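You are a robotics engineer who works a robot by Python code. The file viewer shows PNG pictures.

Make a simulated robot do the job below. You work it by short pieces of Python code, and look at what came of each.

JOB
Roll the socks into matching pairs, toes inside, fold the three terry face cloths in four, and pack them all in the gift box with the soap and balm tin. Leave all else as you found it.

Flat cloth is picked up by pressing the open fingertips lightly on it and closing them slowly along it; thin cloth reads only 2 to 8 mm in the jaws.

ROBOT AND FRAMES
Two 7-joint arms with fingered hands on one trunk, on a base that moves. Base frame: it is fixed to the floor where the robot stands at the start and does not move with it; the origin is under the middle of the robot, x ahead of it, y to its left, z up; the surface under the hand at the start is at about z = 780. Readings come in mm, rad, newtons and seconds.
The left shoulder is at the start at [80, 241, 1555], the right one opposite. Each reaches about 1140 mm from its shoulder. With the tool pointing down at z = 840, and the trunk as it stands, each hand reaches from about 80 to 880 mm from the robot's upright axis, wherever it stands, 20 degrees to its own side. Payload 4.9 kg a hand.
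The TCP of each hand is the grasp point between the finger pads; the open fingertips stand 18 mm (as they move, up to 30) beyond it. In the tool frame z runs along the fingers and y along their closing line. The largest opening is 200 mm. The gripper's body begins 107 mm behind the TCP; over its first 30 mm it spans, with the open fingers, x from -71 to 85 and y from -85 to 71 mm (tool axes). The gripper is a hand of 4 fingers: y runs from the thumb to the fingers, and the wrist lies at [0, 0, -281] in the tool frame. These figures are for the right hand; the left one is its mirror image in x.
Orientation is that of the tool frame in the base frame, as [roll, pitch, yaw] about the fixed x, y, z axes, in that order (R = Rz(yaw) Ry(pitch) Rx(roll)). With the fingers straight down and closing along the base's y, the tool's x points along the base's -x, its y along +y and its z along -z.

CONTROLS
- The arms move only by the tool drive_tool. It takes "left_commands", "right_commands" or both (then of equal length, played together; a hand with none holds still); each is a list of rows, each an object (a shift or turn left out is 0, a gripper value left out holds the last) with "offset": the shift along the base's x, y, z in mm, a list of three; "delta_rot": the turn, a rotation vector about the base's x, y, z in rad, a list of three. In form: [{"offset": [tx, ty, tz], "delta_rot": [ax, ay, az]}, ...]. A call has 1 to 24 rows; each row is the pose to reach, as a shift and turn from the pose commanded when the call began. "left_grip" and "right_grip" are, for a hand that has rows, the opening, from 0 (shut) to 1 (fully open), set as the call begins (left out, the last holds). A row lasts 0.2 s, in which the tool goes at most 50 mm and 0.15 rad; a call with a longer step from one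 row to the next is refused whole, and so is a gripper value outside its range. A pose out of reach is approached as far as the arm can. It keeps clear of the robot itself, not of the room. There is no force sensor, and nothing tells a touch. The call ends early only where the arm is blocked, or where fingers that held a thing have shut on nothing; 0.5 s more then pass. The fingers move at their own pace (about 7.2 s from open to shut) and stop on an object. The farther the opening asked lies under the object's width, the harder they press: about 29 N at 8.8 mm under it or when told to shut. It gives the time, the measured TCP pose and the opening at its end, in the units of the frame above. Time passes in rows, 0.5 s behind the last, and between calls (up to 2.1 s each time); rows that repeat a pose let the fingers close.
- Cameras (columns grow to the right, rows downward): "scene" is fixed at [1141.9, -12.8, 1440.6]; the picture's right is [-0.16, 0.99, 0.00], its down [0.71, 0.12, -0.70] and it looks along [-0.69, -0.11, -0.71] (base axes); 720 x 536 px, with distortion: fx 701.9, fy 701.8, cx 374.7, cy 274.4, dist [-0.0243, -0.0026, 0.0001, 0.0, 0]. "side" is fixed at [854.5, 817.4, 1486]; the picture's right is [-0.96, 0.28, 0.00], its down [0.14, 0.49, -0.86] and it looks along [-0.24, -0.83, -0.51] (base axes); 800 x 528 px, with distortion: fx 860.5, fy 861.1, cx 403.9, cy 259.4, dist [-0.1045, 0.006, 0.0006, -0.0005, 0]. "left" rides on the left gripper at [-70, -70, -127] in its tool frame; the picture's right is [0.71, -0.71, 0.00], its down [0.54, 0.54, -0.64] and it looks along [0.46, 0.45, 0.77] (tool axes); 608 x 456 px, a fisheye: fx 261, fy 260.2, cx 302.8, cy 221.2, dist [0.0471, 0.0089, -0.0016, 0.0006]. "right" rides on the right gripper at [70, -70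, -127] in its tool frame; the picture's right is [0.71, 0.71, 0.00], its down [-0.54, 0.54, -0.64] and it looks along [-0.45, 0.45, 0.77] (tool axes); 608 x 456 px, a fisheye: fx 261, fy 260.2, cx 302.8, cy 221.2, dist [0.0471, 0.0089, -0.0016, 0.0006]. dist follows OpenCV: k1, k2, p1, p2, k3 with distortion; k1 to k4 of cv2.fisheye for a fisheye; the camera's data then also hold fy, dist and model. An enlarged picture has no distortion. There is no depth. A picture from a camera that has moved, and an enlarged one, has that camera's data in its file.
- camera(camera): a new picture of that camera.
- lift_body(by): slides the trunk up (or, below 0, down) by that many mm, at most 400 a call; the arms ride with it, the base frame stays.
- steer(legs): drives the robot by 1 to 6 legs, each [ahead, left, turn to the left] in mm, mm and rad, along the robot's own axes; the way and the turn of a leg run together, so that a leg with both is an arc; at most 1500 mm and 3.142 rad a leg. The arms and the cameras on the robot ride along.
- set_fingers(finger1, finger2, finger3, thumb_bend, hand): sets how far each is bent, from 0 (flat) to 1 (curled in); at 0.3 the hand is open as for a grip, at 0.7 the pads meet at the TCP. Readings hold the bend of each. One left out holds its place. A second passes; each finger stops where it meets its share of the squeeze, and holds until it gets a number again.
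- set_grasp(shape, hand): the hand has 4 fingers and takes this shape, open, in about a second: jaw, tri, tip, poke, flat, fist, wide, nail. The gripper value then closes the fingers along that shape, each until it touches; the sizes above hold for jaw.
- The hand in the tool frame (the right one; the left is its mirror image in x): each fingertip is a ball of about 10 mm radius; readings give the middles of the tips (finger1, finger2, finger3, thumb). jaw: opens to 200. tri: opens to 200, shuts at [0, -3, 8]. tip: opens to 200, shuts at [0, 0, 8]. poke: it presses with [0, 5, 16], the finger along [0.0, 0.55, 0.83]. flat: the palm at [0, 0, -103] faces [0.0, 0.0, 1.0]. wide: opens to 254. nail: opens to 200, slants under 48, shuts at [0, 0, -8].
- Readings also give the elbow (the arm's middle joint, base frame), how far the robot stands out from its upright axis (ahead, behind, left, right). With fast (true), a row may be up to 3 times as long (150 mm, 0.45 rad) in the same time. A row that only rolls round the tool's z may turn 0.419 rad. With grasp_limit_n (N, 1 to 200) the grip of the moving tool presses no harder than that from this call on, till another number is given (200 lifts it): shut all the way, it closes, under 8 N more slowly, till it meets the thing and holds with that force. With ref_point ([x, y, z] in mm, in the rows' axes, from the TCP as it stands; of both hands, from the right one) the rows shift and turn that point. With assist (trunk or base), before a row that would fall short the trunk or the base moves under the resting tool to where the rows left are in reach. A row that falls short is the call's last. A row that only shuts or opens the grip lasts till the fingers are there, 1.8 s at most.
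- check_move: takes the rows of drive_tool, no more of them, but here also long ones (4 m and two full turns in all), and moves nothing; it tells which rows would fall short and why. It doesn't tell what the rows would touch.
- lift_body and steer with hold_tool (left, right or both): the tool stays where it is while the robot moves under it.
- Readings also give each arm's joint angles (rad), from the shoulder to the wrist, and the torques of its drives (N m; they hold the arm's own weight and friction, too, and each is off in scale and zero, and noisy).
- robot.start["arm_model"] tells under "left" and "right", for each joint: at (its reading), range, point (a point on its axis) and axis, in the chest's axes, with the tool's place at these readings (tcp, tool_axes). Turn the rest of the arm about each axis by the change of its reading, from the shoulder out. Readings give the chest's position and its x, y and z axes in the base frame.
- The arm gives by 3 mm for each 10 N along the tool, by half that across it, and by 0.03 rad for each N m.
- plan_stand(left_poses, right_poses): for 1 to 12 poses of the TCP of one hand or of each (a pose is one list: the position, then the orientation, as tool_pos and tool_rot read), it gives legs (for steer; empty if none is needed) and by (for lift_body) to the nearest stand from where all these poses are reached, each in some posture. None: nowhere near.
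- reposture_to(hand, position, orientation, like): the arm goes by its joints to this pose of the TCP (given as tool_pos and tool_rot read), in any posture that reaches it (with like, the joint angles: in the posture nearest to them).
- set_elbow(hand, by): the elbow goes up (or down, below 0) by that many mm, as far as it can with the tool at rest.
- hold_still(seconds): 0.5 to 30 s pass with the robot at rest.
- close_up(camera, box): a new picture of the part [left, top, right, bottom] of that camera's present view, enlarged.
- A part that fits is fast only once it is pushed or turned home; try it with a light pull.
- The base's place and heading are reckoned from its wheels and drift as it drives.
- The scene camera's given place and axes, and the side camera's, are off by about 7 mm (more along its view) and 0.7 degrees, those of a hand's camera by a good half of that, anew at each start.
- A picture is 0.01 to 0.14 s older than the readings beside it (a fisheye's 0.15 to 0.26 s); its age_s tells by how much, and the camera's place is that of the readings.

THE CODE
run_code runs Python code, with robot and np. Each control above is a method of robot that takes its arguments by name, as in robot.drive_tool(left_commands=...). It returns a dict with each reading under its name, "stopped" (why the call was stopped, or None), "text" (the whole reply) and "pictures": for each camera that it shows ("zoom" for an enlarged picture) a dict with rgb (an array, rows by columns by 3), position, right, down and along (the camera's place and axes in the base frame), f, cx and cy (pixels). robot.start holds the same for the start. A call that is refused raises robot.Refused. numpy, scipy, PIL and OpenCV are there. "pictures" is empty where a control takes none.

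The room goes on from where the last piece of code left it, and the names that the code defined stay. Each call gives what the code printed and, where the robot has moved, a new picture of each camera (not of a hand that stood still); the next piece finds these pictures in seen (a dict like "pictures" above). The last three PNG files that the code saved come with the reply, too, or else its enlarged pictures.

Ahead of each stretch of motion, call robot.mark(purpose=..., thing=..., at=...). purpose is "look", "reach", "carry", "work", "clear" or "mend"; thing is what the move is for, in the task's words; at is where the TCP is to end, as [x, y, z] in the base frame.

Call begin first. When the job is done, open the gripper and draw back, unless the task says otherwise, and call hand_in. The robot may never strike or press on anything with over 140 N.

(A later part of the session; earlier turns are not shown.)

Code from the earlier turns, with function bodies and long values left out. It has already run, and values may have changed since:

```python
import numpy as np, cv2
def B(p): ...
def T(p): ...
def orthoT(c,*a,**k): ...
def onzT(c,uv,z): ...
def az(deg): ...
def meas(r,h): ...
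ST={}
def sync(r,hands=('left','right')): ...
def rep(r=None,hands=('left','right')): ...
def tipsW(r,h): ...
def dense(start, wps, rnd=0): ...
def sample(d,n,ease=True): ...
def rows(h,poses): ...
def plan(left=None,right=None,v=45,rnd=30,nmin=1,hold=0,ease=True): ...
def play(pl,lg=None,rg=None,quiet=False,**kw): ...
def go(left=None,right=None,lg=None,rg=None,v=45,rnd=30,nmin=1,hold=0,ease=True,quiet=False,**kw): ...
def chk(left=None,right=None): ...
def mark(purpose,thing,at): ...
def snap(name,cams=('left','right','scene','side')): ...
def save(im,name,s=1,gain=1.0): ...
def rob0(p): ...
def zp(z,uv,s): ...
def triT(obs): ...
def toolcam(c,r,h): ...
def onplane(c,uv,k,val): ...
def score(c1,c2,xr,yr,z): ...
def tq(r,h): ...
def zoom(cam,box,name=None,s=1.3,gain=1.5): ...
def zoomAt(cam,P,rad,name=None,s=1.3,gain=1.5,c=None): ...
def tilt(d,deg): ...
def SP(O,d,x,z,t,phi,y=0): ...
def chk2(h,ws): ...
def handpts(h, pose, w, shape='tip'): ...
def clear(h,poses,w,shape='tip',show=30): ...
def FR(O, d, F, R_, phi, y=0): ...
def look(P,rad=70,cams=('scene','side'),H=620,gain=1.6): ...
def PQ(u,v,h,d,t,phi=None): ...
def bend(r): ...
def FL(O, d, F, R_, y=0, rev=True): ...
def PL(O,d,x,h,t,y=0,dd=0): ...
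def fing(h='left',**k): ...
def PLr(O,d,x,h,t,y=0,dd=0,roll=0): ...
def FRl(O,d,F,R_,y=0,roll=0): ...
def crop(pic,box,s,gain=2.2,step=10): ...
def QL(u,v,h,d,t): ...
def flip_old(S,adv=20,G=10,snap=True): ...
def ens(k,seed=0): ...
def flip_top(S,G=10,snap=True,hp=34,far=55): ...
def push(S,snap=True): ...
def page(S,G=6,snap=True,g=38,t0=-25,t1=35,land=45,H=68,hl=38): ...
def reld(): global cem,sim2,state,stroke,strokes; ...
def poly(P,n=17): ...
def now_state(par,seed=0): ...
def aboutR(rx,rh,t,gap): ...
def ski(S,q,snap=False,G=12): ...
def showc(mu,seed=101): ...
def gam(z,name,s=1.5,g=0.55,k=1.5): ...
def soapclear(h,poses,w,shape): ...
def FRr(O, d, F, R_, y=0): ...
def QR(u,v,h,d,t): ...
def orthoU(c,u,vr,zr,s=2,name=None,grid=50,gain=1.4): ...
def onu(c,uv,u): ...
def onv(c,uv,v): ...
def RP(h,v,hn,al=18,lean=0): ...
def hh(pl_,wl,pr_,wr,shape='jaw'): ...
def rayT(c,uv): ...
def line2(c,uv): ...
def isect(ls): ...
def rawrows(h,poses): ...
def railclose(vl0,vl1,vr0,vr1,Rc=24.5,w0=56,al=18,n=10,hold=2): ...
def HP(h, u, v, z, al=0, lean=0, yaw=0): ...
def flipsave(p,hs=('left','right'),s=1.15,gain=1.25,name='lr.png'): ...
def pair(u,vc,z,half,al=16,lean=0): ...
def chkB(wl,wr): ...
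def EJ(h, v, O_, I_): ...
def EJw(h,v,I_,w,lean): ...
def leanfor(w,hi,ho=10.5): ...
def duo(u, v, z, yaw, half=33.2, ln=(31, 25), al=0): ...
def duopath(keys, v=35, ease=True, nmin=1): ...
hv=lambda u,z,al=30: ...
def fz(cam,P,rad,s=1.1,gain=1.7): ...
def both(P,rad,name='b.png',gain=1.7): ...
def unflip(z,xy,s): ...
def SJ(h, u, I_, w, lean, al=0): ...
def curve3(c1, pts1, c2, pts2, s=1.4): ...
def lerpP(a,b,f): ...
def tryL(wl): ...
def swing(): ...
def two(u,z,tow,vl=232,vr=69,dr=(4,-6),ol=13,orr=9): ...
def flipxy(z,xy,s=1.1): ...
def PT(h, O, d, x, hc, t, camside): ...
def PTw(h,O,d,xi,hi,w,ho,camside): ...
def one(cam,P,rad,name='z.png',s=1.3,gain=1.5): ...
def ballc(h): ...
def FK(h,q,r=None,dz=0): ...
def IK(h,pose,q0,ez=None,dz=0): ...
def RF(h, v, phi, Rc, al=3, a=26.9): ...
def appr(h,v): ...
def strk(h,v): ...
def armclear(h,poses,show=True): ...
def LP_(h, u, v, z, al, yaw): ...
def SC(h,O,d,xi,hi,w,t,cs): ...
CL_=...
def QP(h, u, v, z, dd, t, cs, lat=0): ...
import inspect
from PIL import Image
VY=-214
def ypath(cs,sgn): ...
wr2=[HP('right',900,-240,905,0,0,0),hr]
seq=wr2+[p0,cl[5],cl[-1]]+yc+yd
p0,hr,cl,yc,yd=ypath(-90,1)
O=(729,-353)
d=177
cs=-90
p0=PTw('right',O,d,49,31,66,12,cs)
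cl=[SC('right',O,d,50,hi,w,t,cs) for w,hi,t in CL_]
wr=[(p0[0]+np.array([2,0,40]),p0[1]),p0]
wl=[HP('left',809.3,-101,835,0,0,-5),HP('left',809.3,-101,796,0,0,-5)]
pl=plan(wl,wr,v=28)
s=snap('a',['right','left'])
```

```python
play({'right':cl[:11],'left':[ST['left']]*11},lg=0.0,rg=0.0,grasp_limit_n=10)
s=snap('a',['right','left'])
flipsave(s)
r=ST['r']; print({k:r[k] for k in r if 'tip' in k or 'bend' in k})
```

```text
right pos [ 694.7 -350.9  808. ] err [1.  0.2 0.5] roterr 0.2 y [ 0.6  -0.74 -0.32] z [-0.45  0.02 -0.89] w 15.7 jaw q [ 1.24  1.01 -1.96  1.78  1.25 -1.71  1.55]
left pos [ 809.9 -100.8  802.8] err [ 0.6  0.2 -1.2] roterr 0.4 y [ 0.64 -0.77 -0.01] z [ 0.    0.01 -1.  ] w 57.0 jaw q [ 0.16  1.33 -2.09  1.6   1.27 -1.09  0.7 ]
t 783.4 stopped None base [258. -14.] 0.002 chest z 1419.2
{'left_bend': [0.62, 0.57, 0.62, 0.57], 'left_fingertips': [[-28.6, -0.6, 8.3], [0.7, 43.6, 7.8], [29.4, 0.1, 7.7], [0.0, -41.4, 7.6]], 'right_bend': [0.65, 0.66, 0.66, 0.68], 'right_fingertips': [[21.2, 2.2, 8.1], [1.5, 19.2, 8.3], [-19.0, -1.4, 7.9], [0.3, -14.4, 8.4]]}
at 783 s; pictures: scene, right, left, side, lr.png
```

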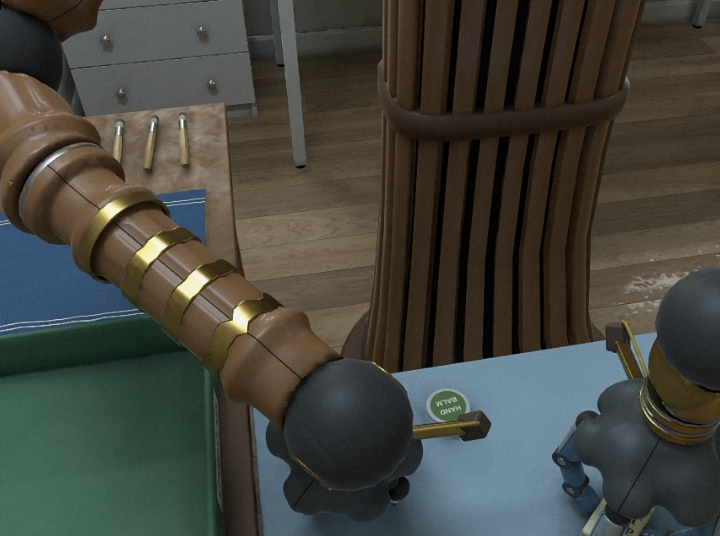

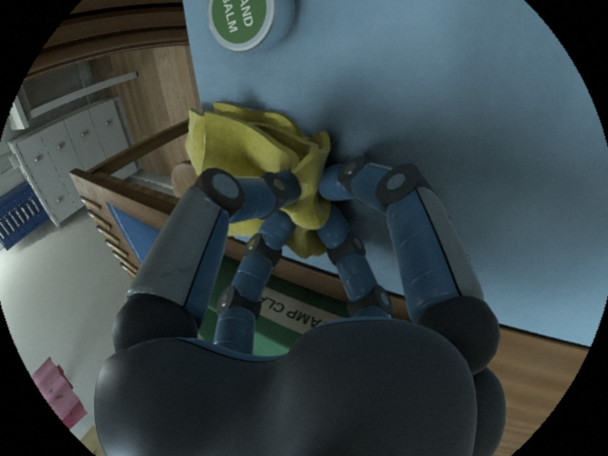

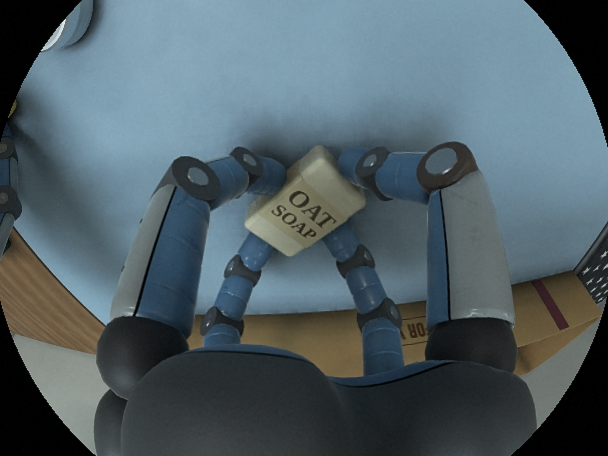

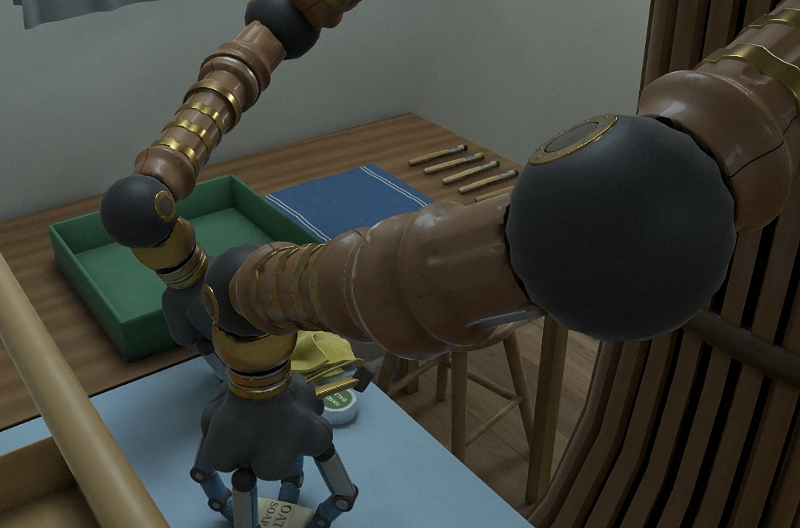

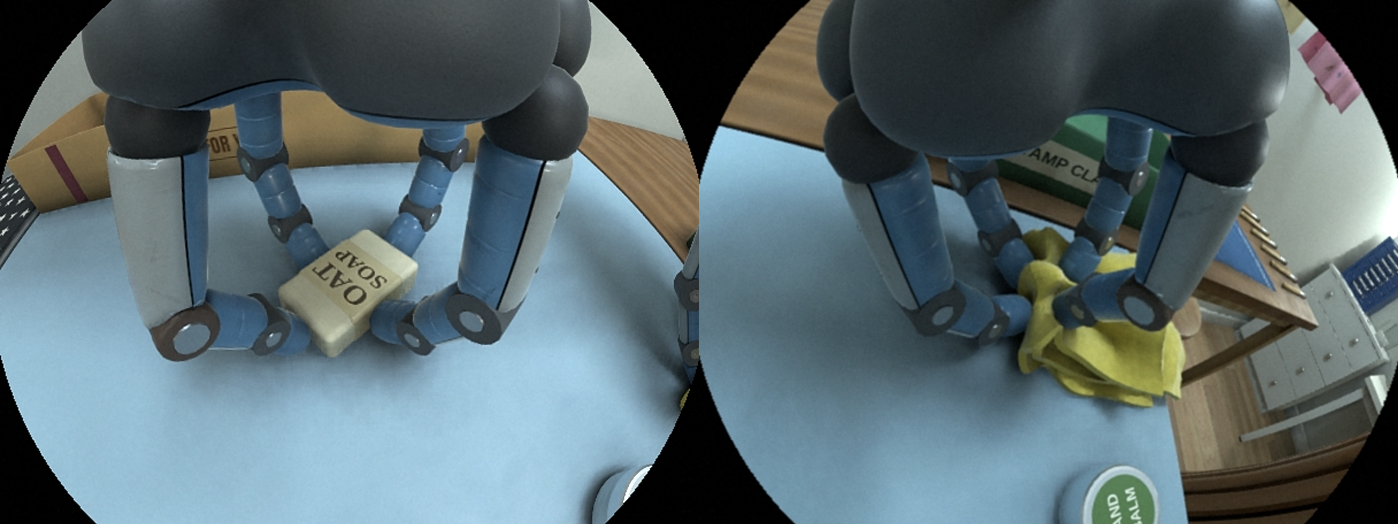

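```python
VY=-214
yc=[QP('right',682,-351,840,177,24,cs),QP('right',672,-349,900,183,20,cs),QP('right',692,-338,962,222,12,cs),QP('right',770,-312,992,285,8,cs),QP('right',880,-270,998,335,24,cs),QP('right',950,-236,998,355,34,cs)]
wl=[HP('left',812,-97,845,0,0,-5),HP('left',850,-30,890,2,0,-5),HP('left',950,110,897,8,0,-4),HP('left',1045,192,893,8,0,-2),HP('left',1084,202,858,3,0,0)]
pr_=plan(None,yc,v=45)['right']; pl_=plan(wl,None,v=38)['left']
print(len(pr_),len(pl_))
pl_f=pl_+[pl_[-1]]*(len(pr_)-len(pl_))
clear('right',pr_,16,'jaw'); clear('left',pl_,66,'jaw'); armclear('right',pr_); armclear('left',pl_)
print([int(hh(a,66,b,16)) for a,b in zip(pl_f,pr_)])
chk2('right',yc); chk2('left',wl)
print([round(float((p[1]*ST['right'][1].inv()).magnitude()),2) for p in pr_])
```

```text
26 14
clear {'yellow': (-11.0, 0, 0), 'table': (28.5, 0, 0)}
clear {'boxF': (23.3, 9, 3), 'boxL': (21.7, 13, 3), 'orange': (23.0, 0, 1), 'purpleB': (19.3, 13, 2), 'table': (25.9, 0, 0)}
right arm-rail/wall (163.8, 25) ik 0 [ 0.86  1.6  -2.05  2.14  0.67 -1.14 -0.67]
left arm-rail/wall (35.9, 12) ik 0 [ 0.47  1.4  -1.99  1.08  1.58 -1.07 -0.14]
[65, 76, 111, 145, 186, 227, 262, 298, 330, 362, 392, 422, 440, 447, 441, 434, 422, 411, 401, 392, 384, 377, 369, 355, 337, 328]
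right ['every row is in reach']
left ['every row is in reach']
[0.03, 0.1, 0.19, 0.32, 0.45, 0.58, 0.71, 0.85, 0.98, 1.11, 1.24, 1.38, 1.51, 1.64, 1.78, 1.91, 2.04, 2.16, 2.29, 2.42, 2.54, 2.67, 2.8, 2.92, 3.04, 3.11]
at 783 s; pictures: scene, side
```

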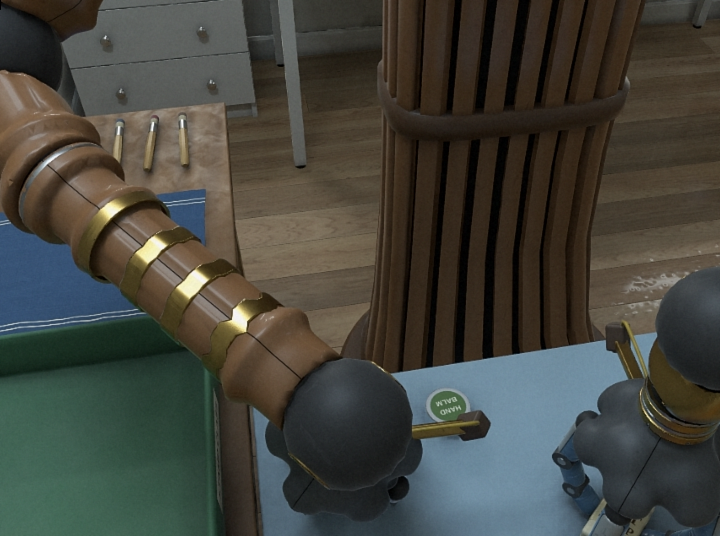

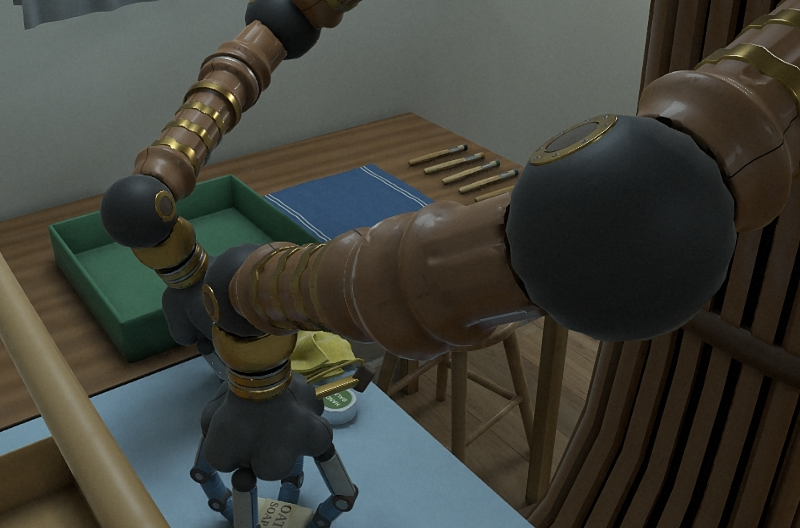

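```python
wl=[HP('left',812,-97,845,0,0,-5),HP('left',850,-30,890,3,0,-5),HP('left',950,110,897,11,0,-4),HP('left',1045,192,891,12,0,-2),HP('left',1084,202,856,4,0,0)]
pl_=plan(wl,None,v=30)['left']; armclear('left',pl_); clear('left',pl_,66,'jaw')
pr24=pr_[:24]; pl_f=(pl_+[pl_[-1]]*24)[:24]
print(len(pl_),min(int(hh(a,66,b,16)) for a,b in zip(pl_f,pr24)))
mark('carry','soap and yellow face cloth',(1046,VY,814))
play({'left':pl_f,'right':pr24})
s=snap('a',['right','left'])
flipsave(s)
```

```text
left arm-rail/wall (40.6, 17) ik 0 [ 0.48  1.4  -2.01  1.1   1.57 -1.05 -0.12]
clear {'boxF': (20.2, 13, 2), 'boxB': (29.7, 17, 0), 'boxL': (20.2, 17, 3), 'orange': (21.2, 0, 1), 'purpleB': (17.4, 17, 2), 'table': (21.2, 0, 0)}
18 65
left pos [1083.9  203.   862.6] err [ 0.5  1.  -1.4] roterr 0.5 y [ 0.7  -0.71  0.05] z [ 0.07  0.01 -1.  ] w 57.3 jaw q [ 0.48  1.42 -2.03  1.13  1.57 -1.04 -0.09]
right pos [ 908.8 -252.7 1004.9] err [ 0.2  0.7 -0.1] roterr 0.3 y [-0.4   0.85 -0.33] z [ 0.47 -0.12 -0.88] w 14.1 jaw q [ 0.89  1.6  -2.02  2.2   0.78 -1.27 -0.54]
t 788.8 stopped None base [258. -14.] 0.002 chest z 1419.9
at 789 s; pictures: scene, right, left, side, lr.png
```

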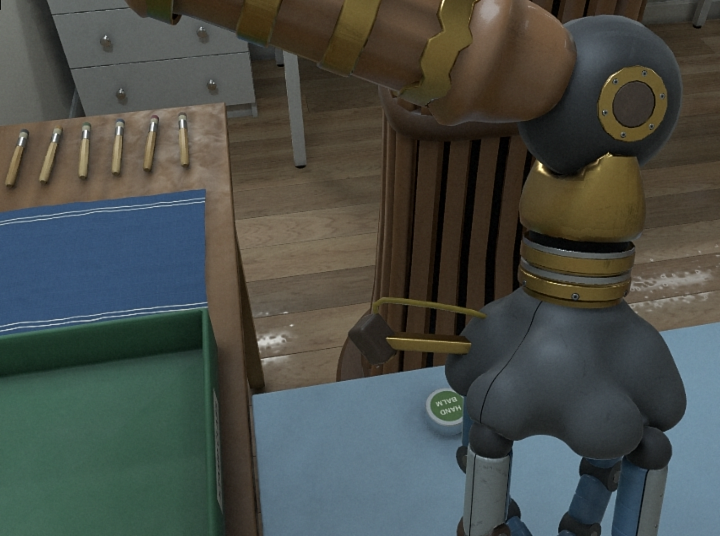

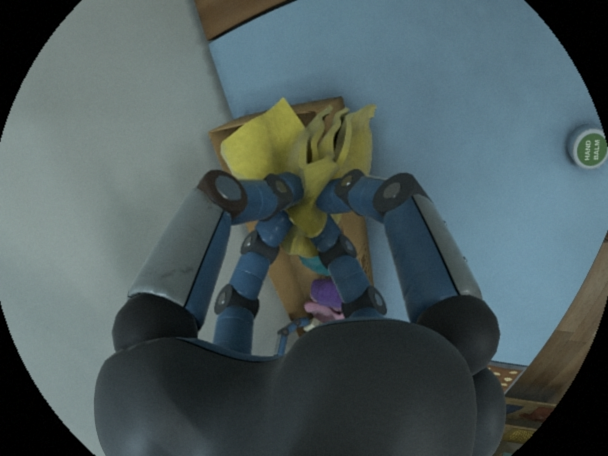

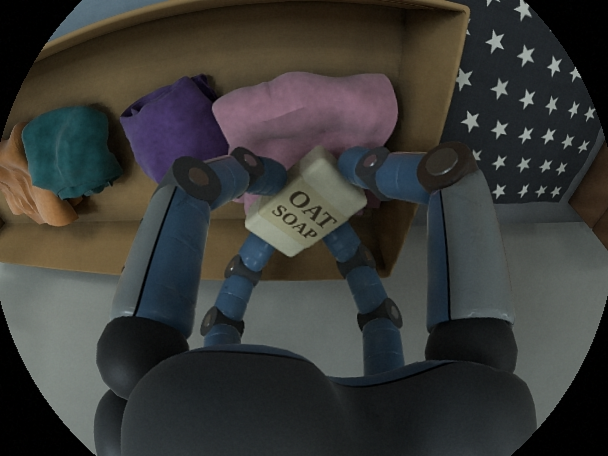

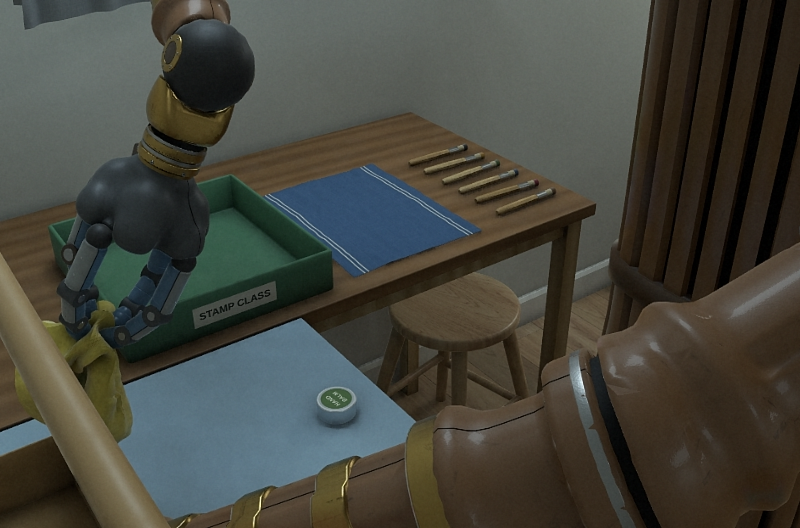

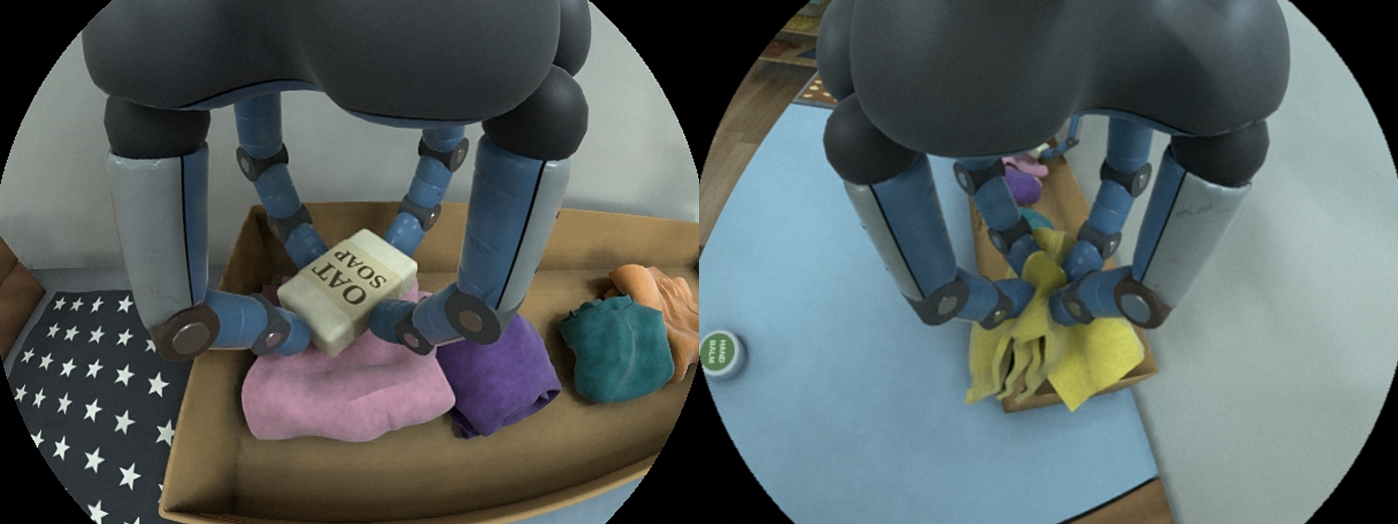

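```python
one('right',(925,-285,940),85,'z.png',gain=1.6)
one('side',(915,-255,940),110,'z2.png',gain=1.8)
```

```text
at 790 s; pictures: z.png, z2.png
```

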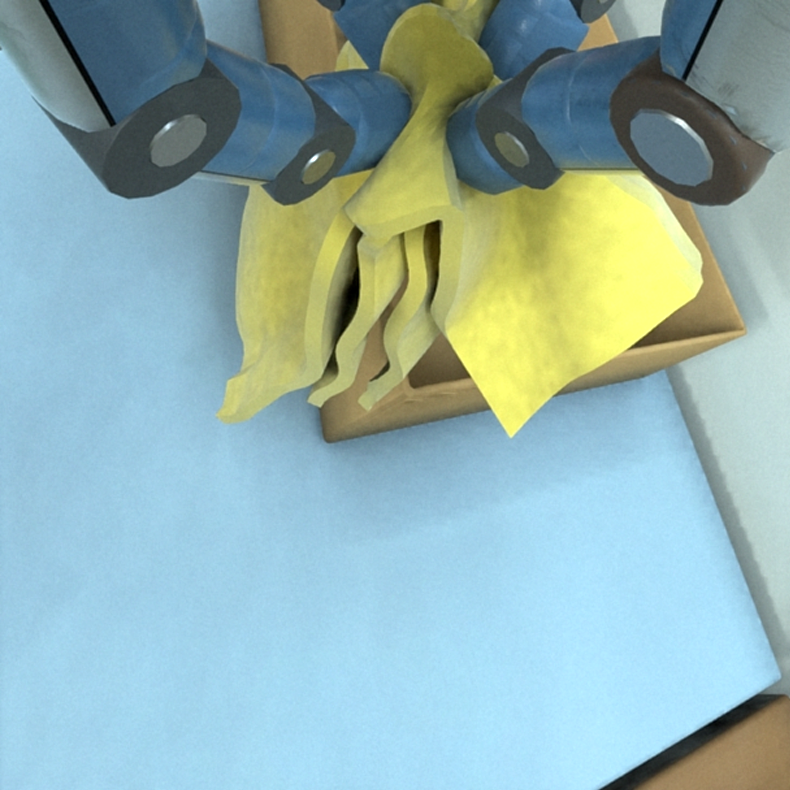

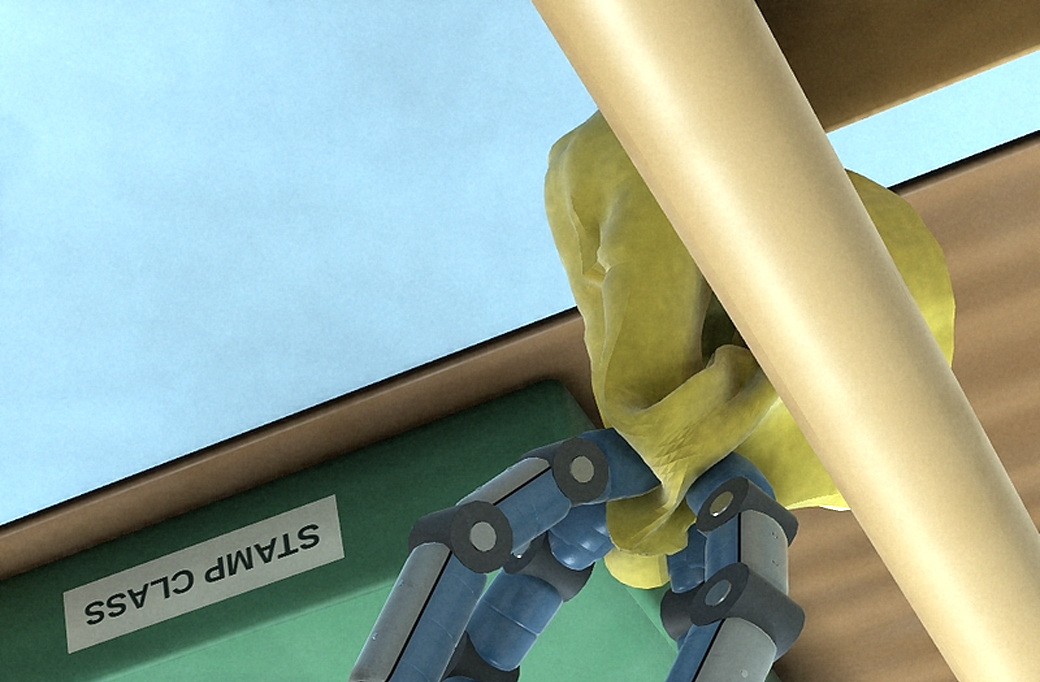

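```python
pic=s['right']; c=ballc('right'); R_=ST['right'][1]
print(np.round(c), np.round(T(np.array(pic['position']))))
cam=T(np.array(pic['position'])); side=cam-c; side=side-R_.apply([0,0,1])*np.dot(side,R_.apply([0,0,1])); side/=np.linalg.norm(side)
for nm,uv in dict(bot=(375,106),i1=(346,110),i2=(329,107),top=(282,98)).items():
    out=[]
    for z in (880,895,910,925,940,955):
        P=onzT(pic,uv,z); out.append((z,int(np.dot(P-c,side)),int(np.linalg.norm(P-c))))
    print(nm,out)
```

```text
[ 912. -254.  998.] [ 822. -332. 1115.]
bot [(880, 39, 124), (895, 42, 111), (910, 46, 100), (925, 50, 90), (940, 54, 82), (955, 57, 76)]
i1 [(880, 29, 122), (895, 34, 108), (910, 38, 95), (925, 42, 84), (940, 47, 74), (955, 51, 67)]
i2 [(880, 29, 126), (895, 34, 111), (910, 38, 98), (925, 42, 85), (940, 47, 74), (955, 51, 66)]
top [(880, 32, 151), (895, 36, 135), (910, 40, 119), (925, 44, 104), (940, 49, 90), (955, 53, 79)]
at 790 s; pictures: none, as the robot has not moved
```

```python
VY=-215
yc=[QP('right',1010,VY-4,994,0,38,cs),QP('right',1085,VY,964,0,43,cs,3),QP('right',1135,VY,925,0,46,cs,3)]
wl=[HP('left',1088,203,836,2,0,0),HP('left',1089,203,820,1,0,0)]
pl=plan(wl,yc,v=40)
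clear('right',pl['right'],16,'jaw'); clear('left',pl['left'],66,'jaw'); armclear('right',pl['right']); armclear('left',pl['left']); chkB(wl,yc)
print(len(pl['right']))
play(pl)
s=snap('a',['right','left'])
flipsave(s)
Image.fromarray(np.clip(s['right']['rgb']*1.5,0,255).astype(np.uint8)).resize((1216,912),Image.LANCZOS).save('v_right.png')
```

```text
clear {}
clear {'boxB': (11.2, 7, 0), 'boxL': (8.1, 7, 3), 'purpleB': (-1.0, 7, 2), 'table': (29.0, 7, 2)}
right arm-rail/wall (104.7, 7) ik 0 [ 0.64  1.43 -2.09  1.6   0.42 -0.89 -0.76]
left arm-rail/wall (40.9, 0) ik 0 [ 0.4   1.34 -2.    0.92  1.63 -1.07 -0.23]
Traceback (most recent call last):
  File "code356", line 5, in <module>
    clear('right',pl['right'],16,'jaw'); clear('left',pl['left'],66,'jaw'); armclear('right',pl['right']); armclear('left',pl['left']); chkB(wl,yc)
                                                                                                                                        ~~~~^^^^^^^
  File "code182", line 2, in chkB
    t=robot.check_move(left_commands=rawrows('left',wl),right_commands=rawrows('right',wr))['text']
      ~~~~~~~~~~~~~~~~^^^^^^^^^^^^^^^^^^^^^^^^^^^^^^^^^^^^^^^^^^^^^^^^^^^^^^^^^^^^^^^^^^^^^
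Refused: give rows for one hand, or as many for the one as for the other
at 790 s; pictures: none, as the robot has not moved
```

```python
wl=[HP('left',1088,204,836,2,0,0),HP('left',1089,205,821,1,0,0)]
pl=plan(wl,yc,v=40)
chk2('left',wl); chk2('right',yc)
clear('left',pl['left'],66,'jaw')
play(pl)
s=snap('a',['right','left'])
flipsave(s)
Image.fromarray(np.clip(s['right']['rgb']*1.5,0,255).astype(np.uint8)).resize((1216,912),Image.LANCZOS).save('v_right.png')
```

```text
left ['every row is in reach']
right ['every row is in reach']
clear {'boxB': (11.6, 7, 0), 'boxL': (6.5, 7, 3), 'purpleB': (1.2, 7, 2)}
left pos [1089.6  205.6  828. ] err [ 0.7  0.6 -1. ] roterr 0.3 y [ 0.71 -0.71  0.01] z [ 0.02  0.   -1.  ] w 57.7 jaw q [ 0.42  1.35 -2.01  0.96  1.62 -1.07 -0.21]
right pos [1129.  -213.6  929.7] err [-0.2  1.1 -0.8] roterr 0.2 y [-0.49  0.68 -0.54] z [ 0.72 -0.03 -0.69] w 14.1 jaw q [ 0.65  1.43 -2.09  1.62  0.41 -0.9  -0.75]
t 792.1 stopped None base [258. -14.] 0.002 chest z 1419.9
at 792 s; pictures: scene, right, left, side, lr.png, v_right.png
```

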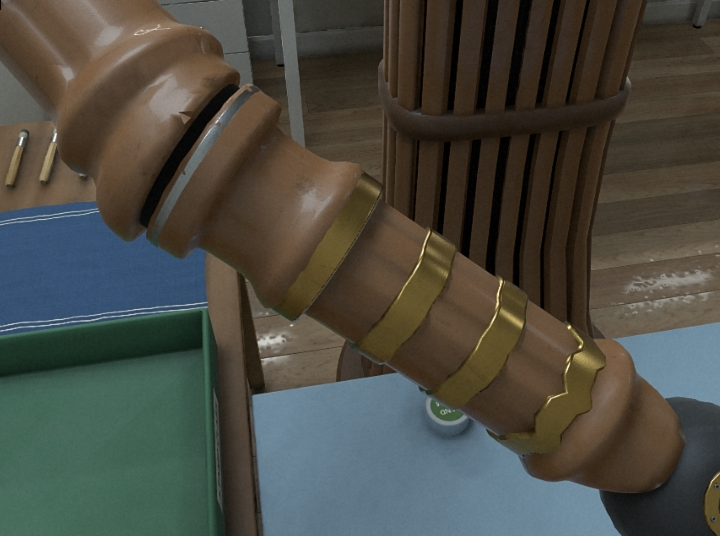

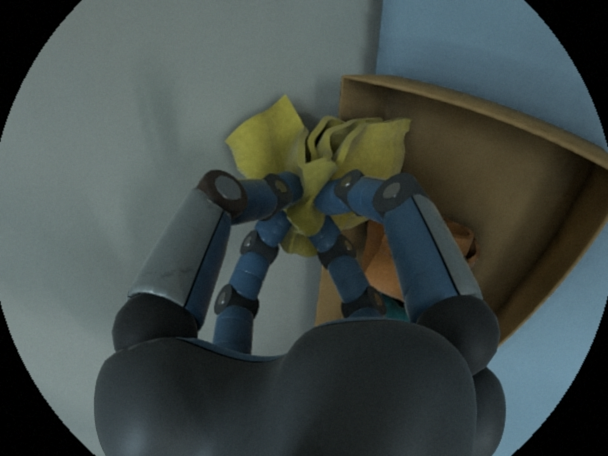

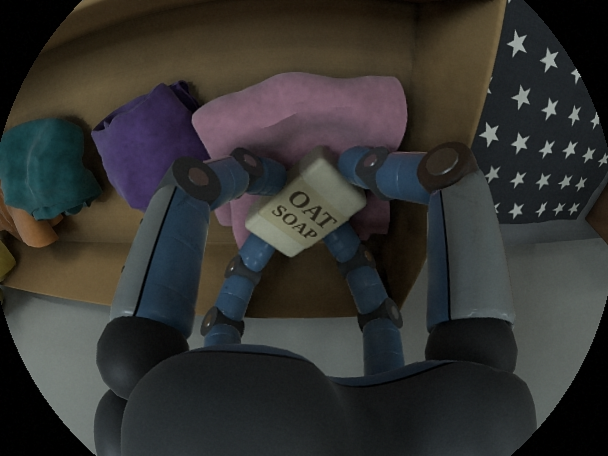

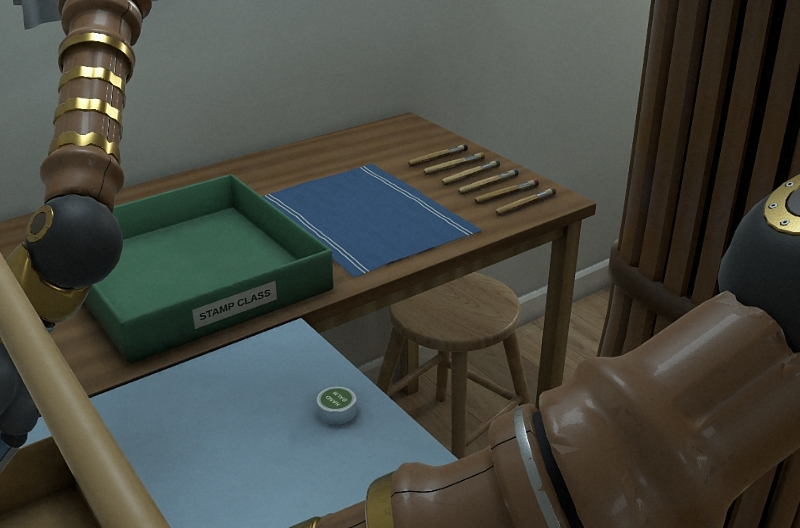

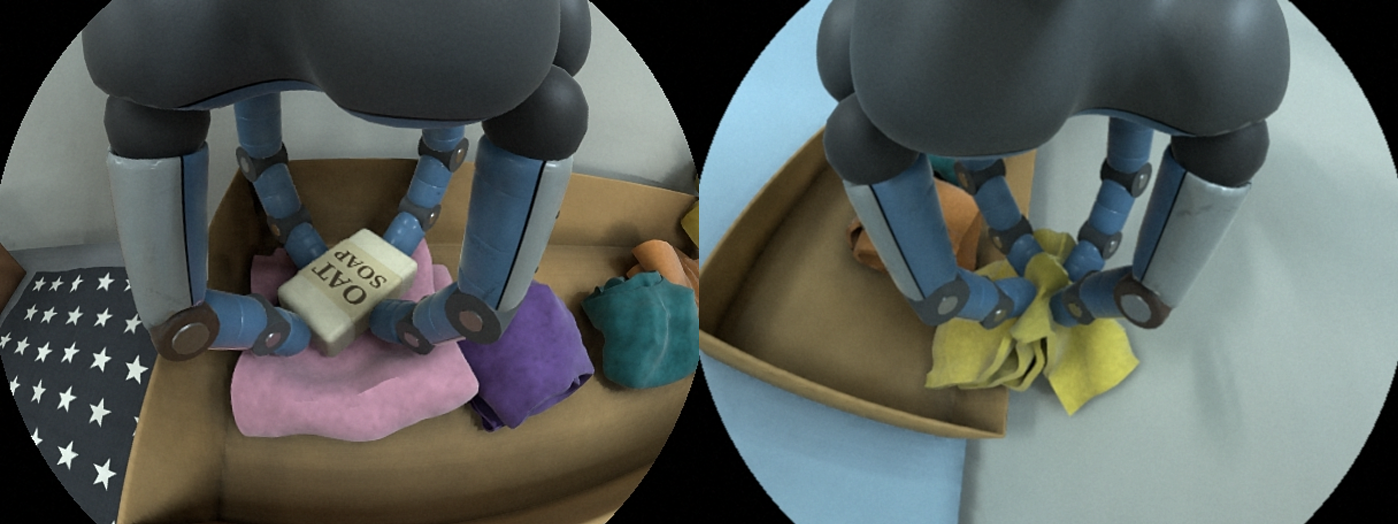

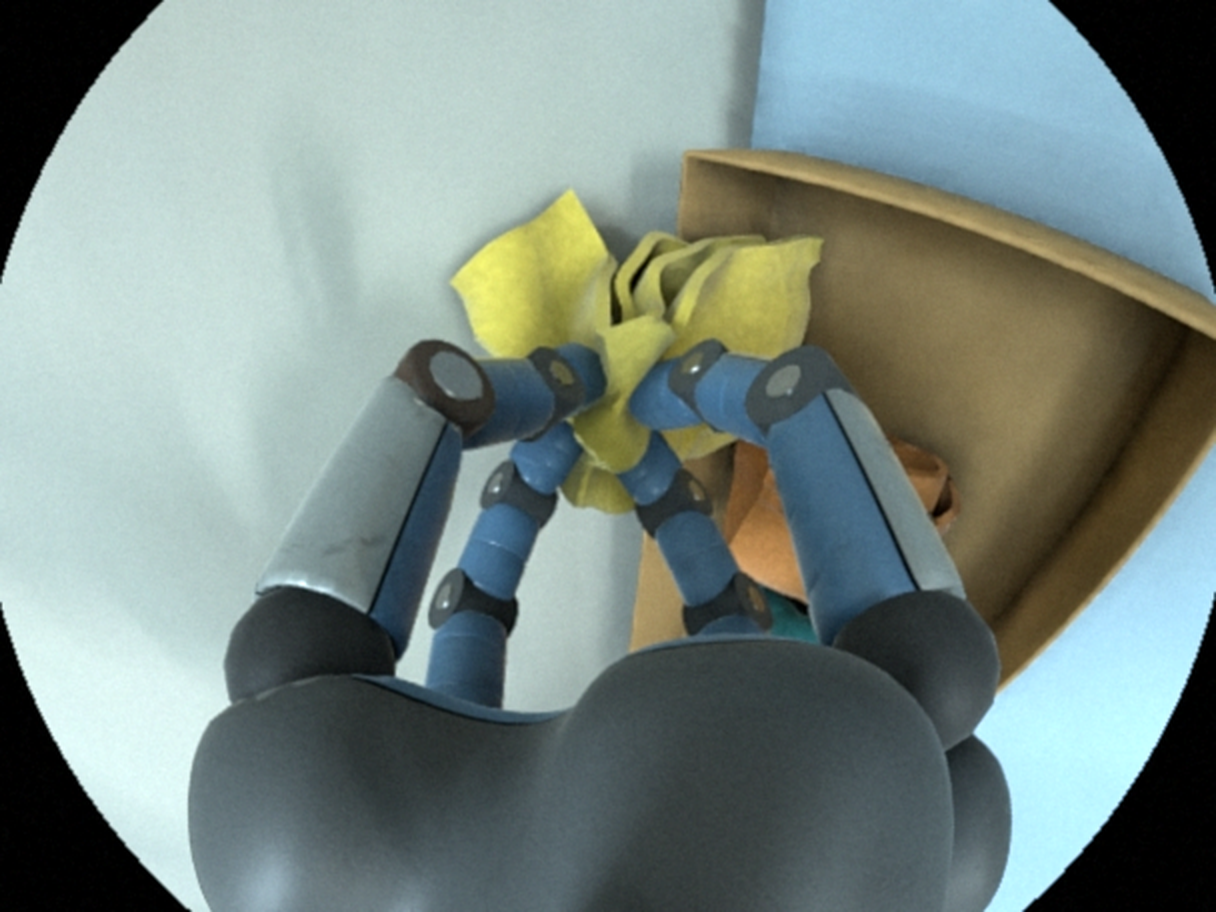

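```python
pic=s['right']; c=ballc('right')
for nm,uv in dict(bot=(822/2,240/2),botm=(808/2,320/2),far=(735/2,440/2),i1=(765/2,238/2)).items():
    print(nm,[(np.round(onzT(pic,uv,z)).astype(int).tolist(),int(np.linalg.norm(onzT(pic,uv,z)-c))) for z in (790,805,820,835)])
one('right',(1080,-175,805),70,'z.png',gain=2.0)
```

```text
bot [([1132, -251, 790], 139), ([1126, -255, 805], 126), ([1120, -258, 820], 114), ([1114, -262, 835], 103)]
botm [([1130, -210, 790], 135), ([1124, -217, 805], 120), ([1118, -223, 820], 106), ([1112, -229, 835], 94)]
far [([1155, -120, 790], 166), ([1147, -132, 805], 146), ([1140, -145, 820], 126), ([1132, -157, 835], 107)]
i1 [([1162, -243, 790], 140), ([1154, -247, 805], 125), ([1146, -252, 820], 111), ([1138, -256, 835], 98)]
at 792 s; pictures: z.png
```

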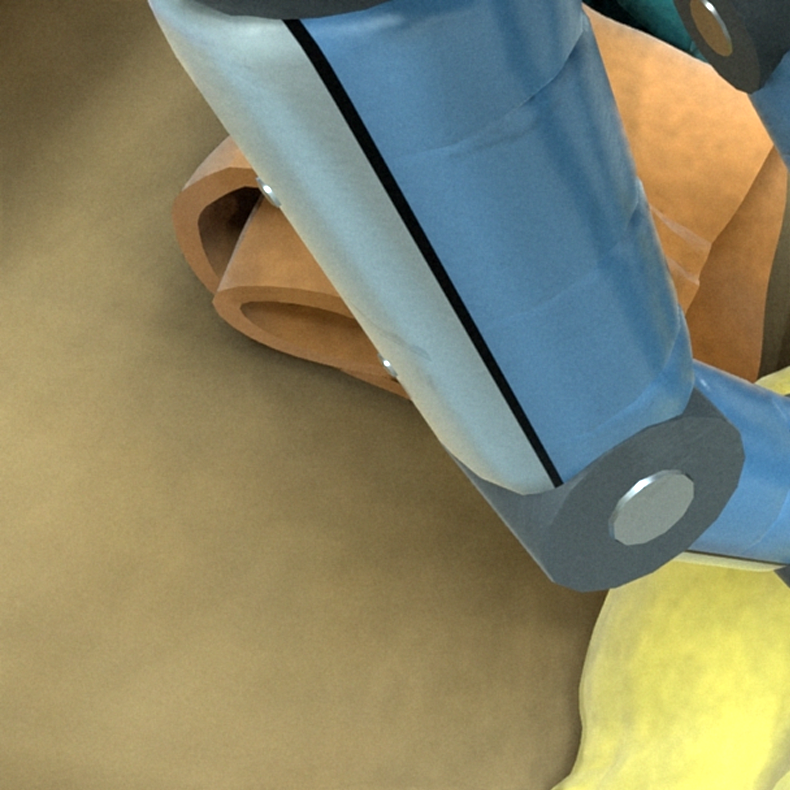

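```python
yd=[QP('right',1132,VY,904,0,47,cs,3),QP('right',1116,VY,892,0,46,cs,3),QP('right',1092,VY,885,0,44,cs,3),QP('right',1072,VY,873,0,36.5,cs,3)]
ll=[HP('left',1089,205,820,1,0,0),HP('left',1089,205,820,1,0,0),HP('left',1089,205,821,1,0,0),HP('left',1089,205,824,1,0,0)]
clear('right',yd,16,'jaw'); clear('left',ll,78,'jaw')
mark('carry','yellow face cloth',(1046,VY,814))
play({'right':yd,'left':ll},lg=0.39)
s=snap('a',['right','left'])
flipsave(s)
one('right',(1095,-235,820),85,'z.png',gain=2.2)
```

```text
clear {'boxR': (26.0, 3, 0)}
clear {'boxB': (9.6, 0, 0), 'boxL': (4.5, 0, 3), 'purpleB': (-1.7, 0, 2), 'table': (28.9, 1, 2)}
right pos [1067.6 -214.   878.9] err [ 0.4  0.7 -0.5] roterr 0.3 y [-0.56  0.69 -0.46] z [ 0.6  -0.04 -0.8 ] w 14.0 jaw q [ 0.66  1.42 -2.15  1.67  0.55 -0.92 -0.79]
left pos [1088.9  204.9  831.2] err [ 0.1 -0.1 -0.8] roterr 0.4 y [ 0.7  -0.71  0.01] z [ 0.02  0.   -1.  ] w 77.3 jaw q [ 0.43  1.35 -2.01  0.97  1.61 -1.07 -0.2 ]
t 794.2 stopped None base [258. -14.] 0.002 chest z 1419.7
at 794 s; pictures: scene, right, left, side, lr.png, z.png
```

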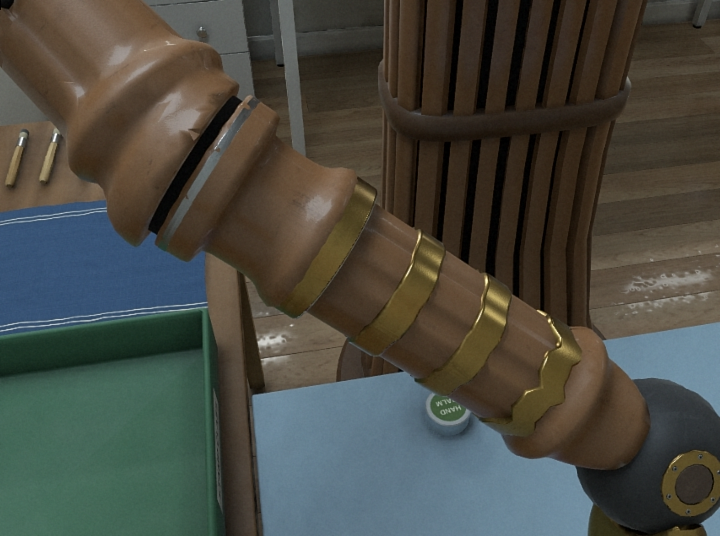

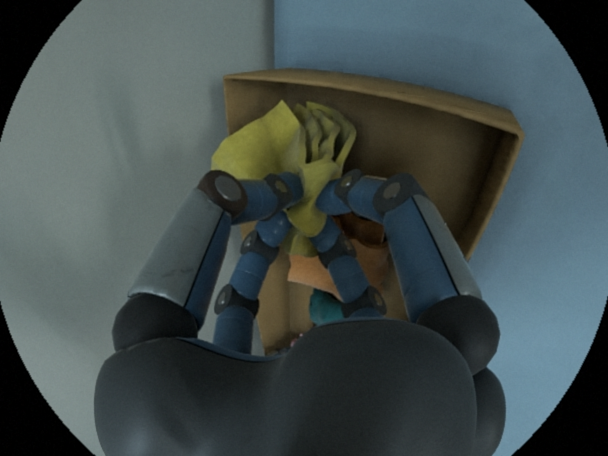

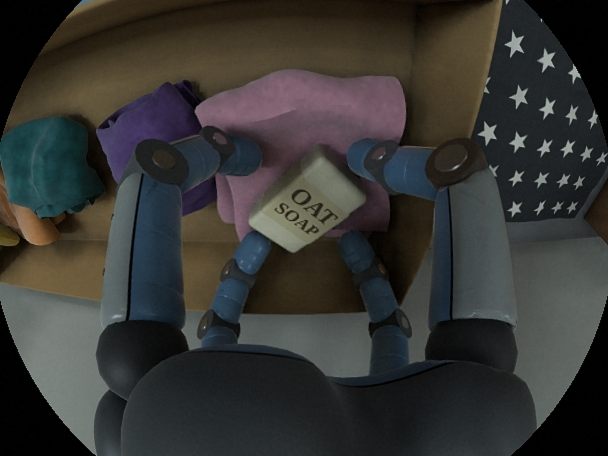

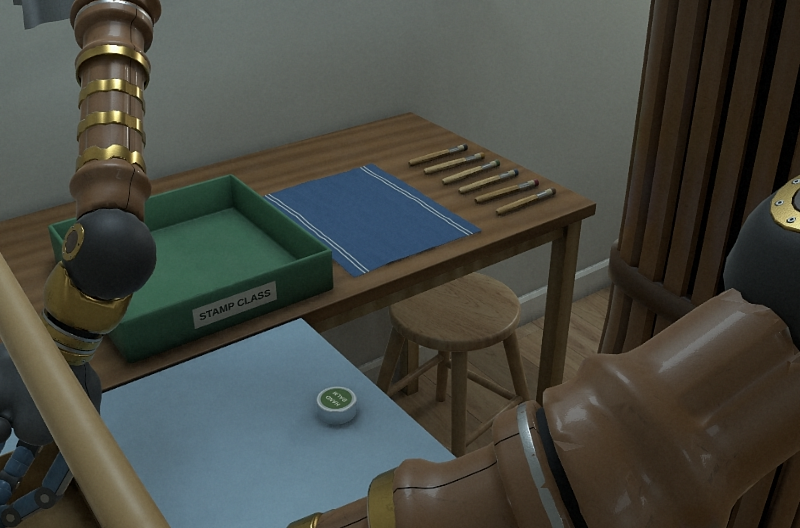

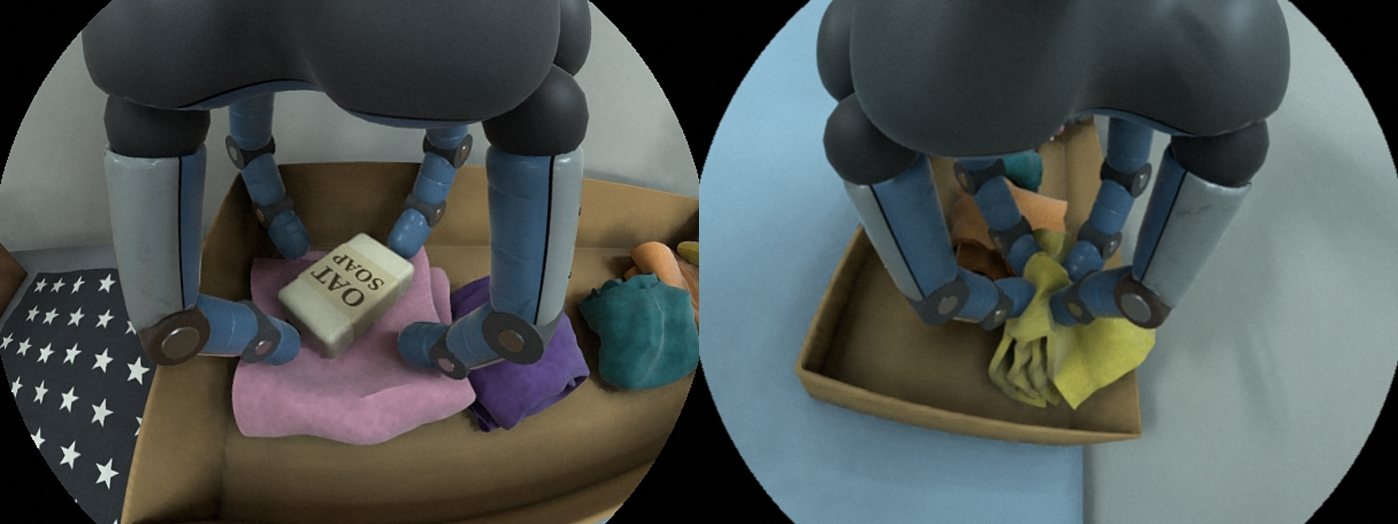

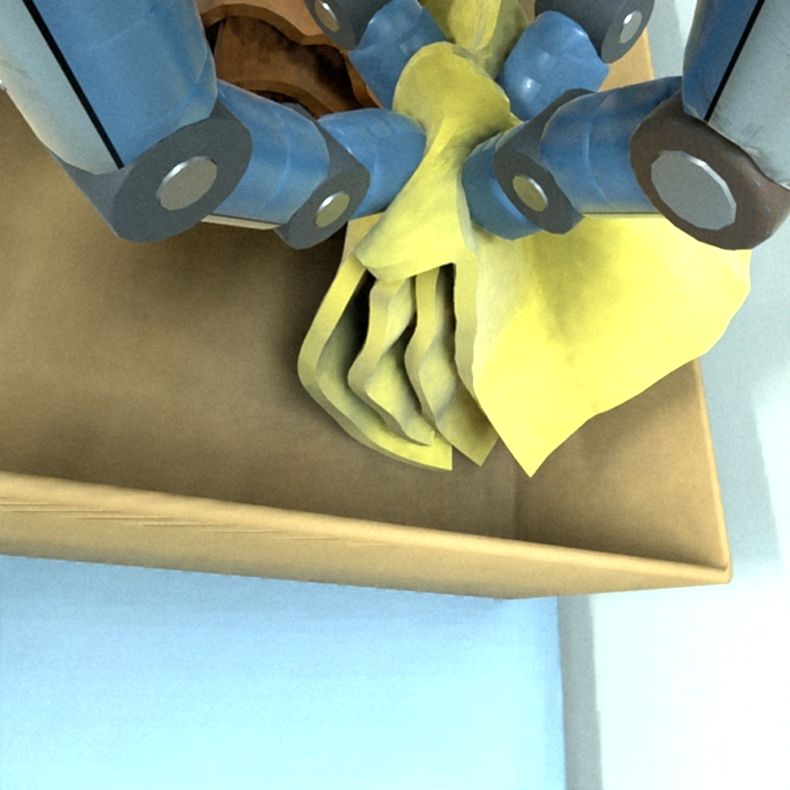

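```python
yd=[QP('right',1064,VY,864,0,31,cs,3),QP('right',1058,VY,854,0,26,cs,3),QP('right',1053,VY,843,0,21,cs,3),QP('right',1050,VY,833,0,17,cs,3),QP('right',1048,VY,825,0,14,cs,3),QP('right',1046,VY,818,0,12,cs,3),QP('right',1046,VY,814,0,11,cs,3)]
ll=[HP('left',1088,205,845,2,0,0),HP('left',1080,204,872,7,0,0),HP('left',1054,201,890,11,0,0),HP('left',1014,197,902,13,0,0),HP('left',970,193,914,13,0,0),HP('left',926,188,926,12,0,0),HP('left',895,185,935,11,0,0)]
clear('right',yd,16,'jaw'); clear('left',ll,78,'jaw'); armclear('left',ll); chkB(ll,yd)
play({'right':yd,'left':ll})
s=snap('a',['right','left'])
flipsave(s)
one('right',(1085,-235,810),85,'z.png',gain=2.2)
```

```text
clear {'boxF': (9.9, 5, 1), 'boxR': (8.7, 6, 0), 'table': (20.4, 6, 1)}
clear {'boxF': (27.7, 3, 2), 'boxB': (17.4, 0, 0), 'boxL': (10.9, 0, 3), 'purpleB': (10.3, 0, 2)}
left arm-rail/wall (35.6, 1) ik 0 [ 0.78  1.61 -2.08  1.98  1.17 -1.04  0.55]
['every row is in reach']
right pos [1044.4 -213.7  822.1] err [-0.1  0.9  0.3] roterr 0.3 y [-0.69  0.7  -0.17] z [ 0.19 -0.05 -0.98] w 14.0 jaw q [ 0.51  1.43 -2.15  1.35  1.3  -0.9  -1.32]
left pos [894.5 185.3 941.9] err [ 1.   0.3 -1. ] roterr 0.5 y [ 0.69 -0.71  0.13] z [ 0.19  0.01 -0.98] w 77.3 jaw q [ 0.75  1.66 -2.12  2.    1.19 -0.99  0.6 ]
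t 797.0 stopped None base [258. -14.] 0.002 chest z 1419.2
at 797 s; pictures: scene, right, left, side, lr.png, z.png
```

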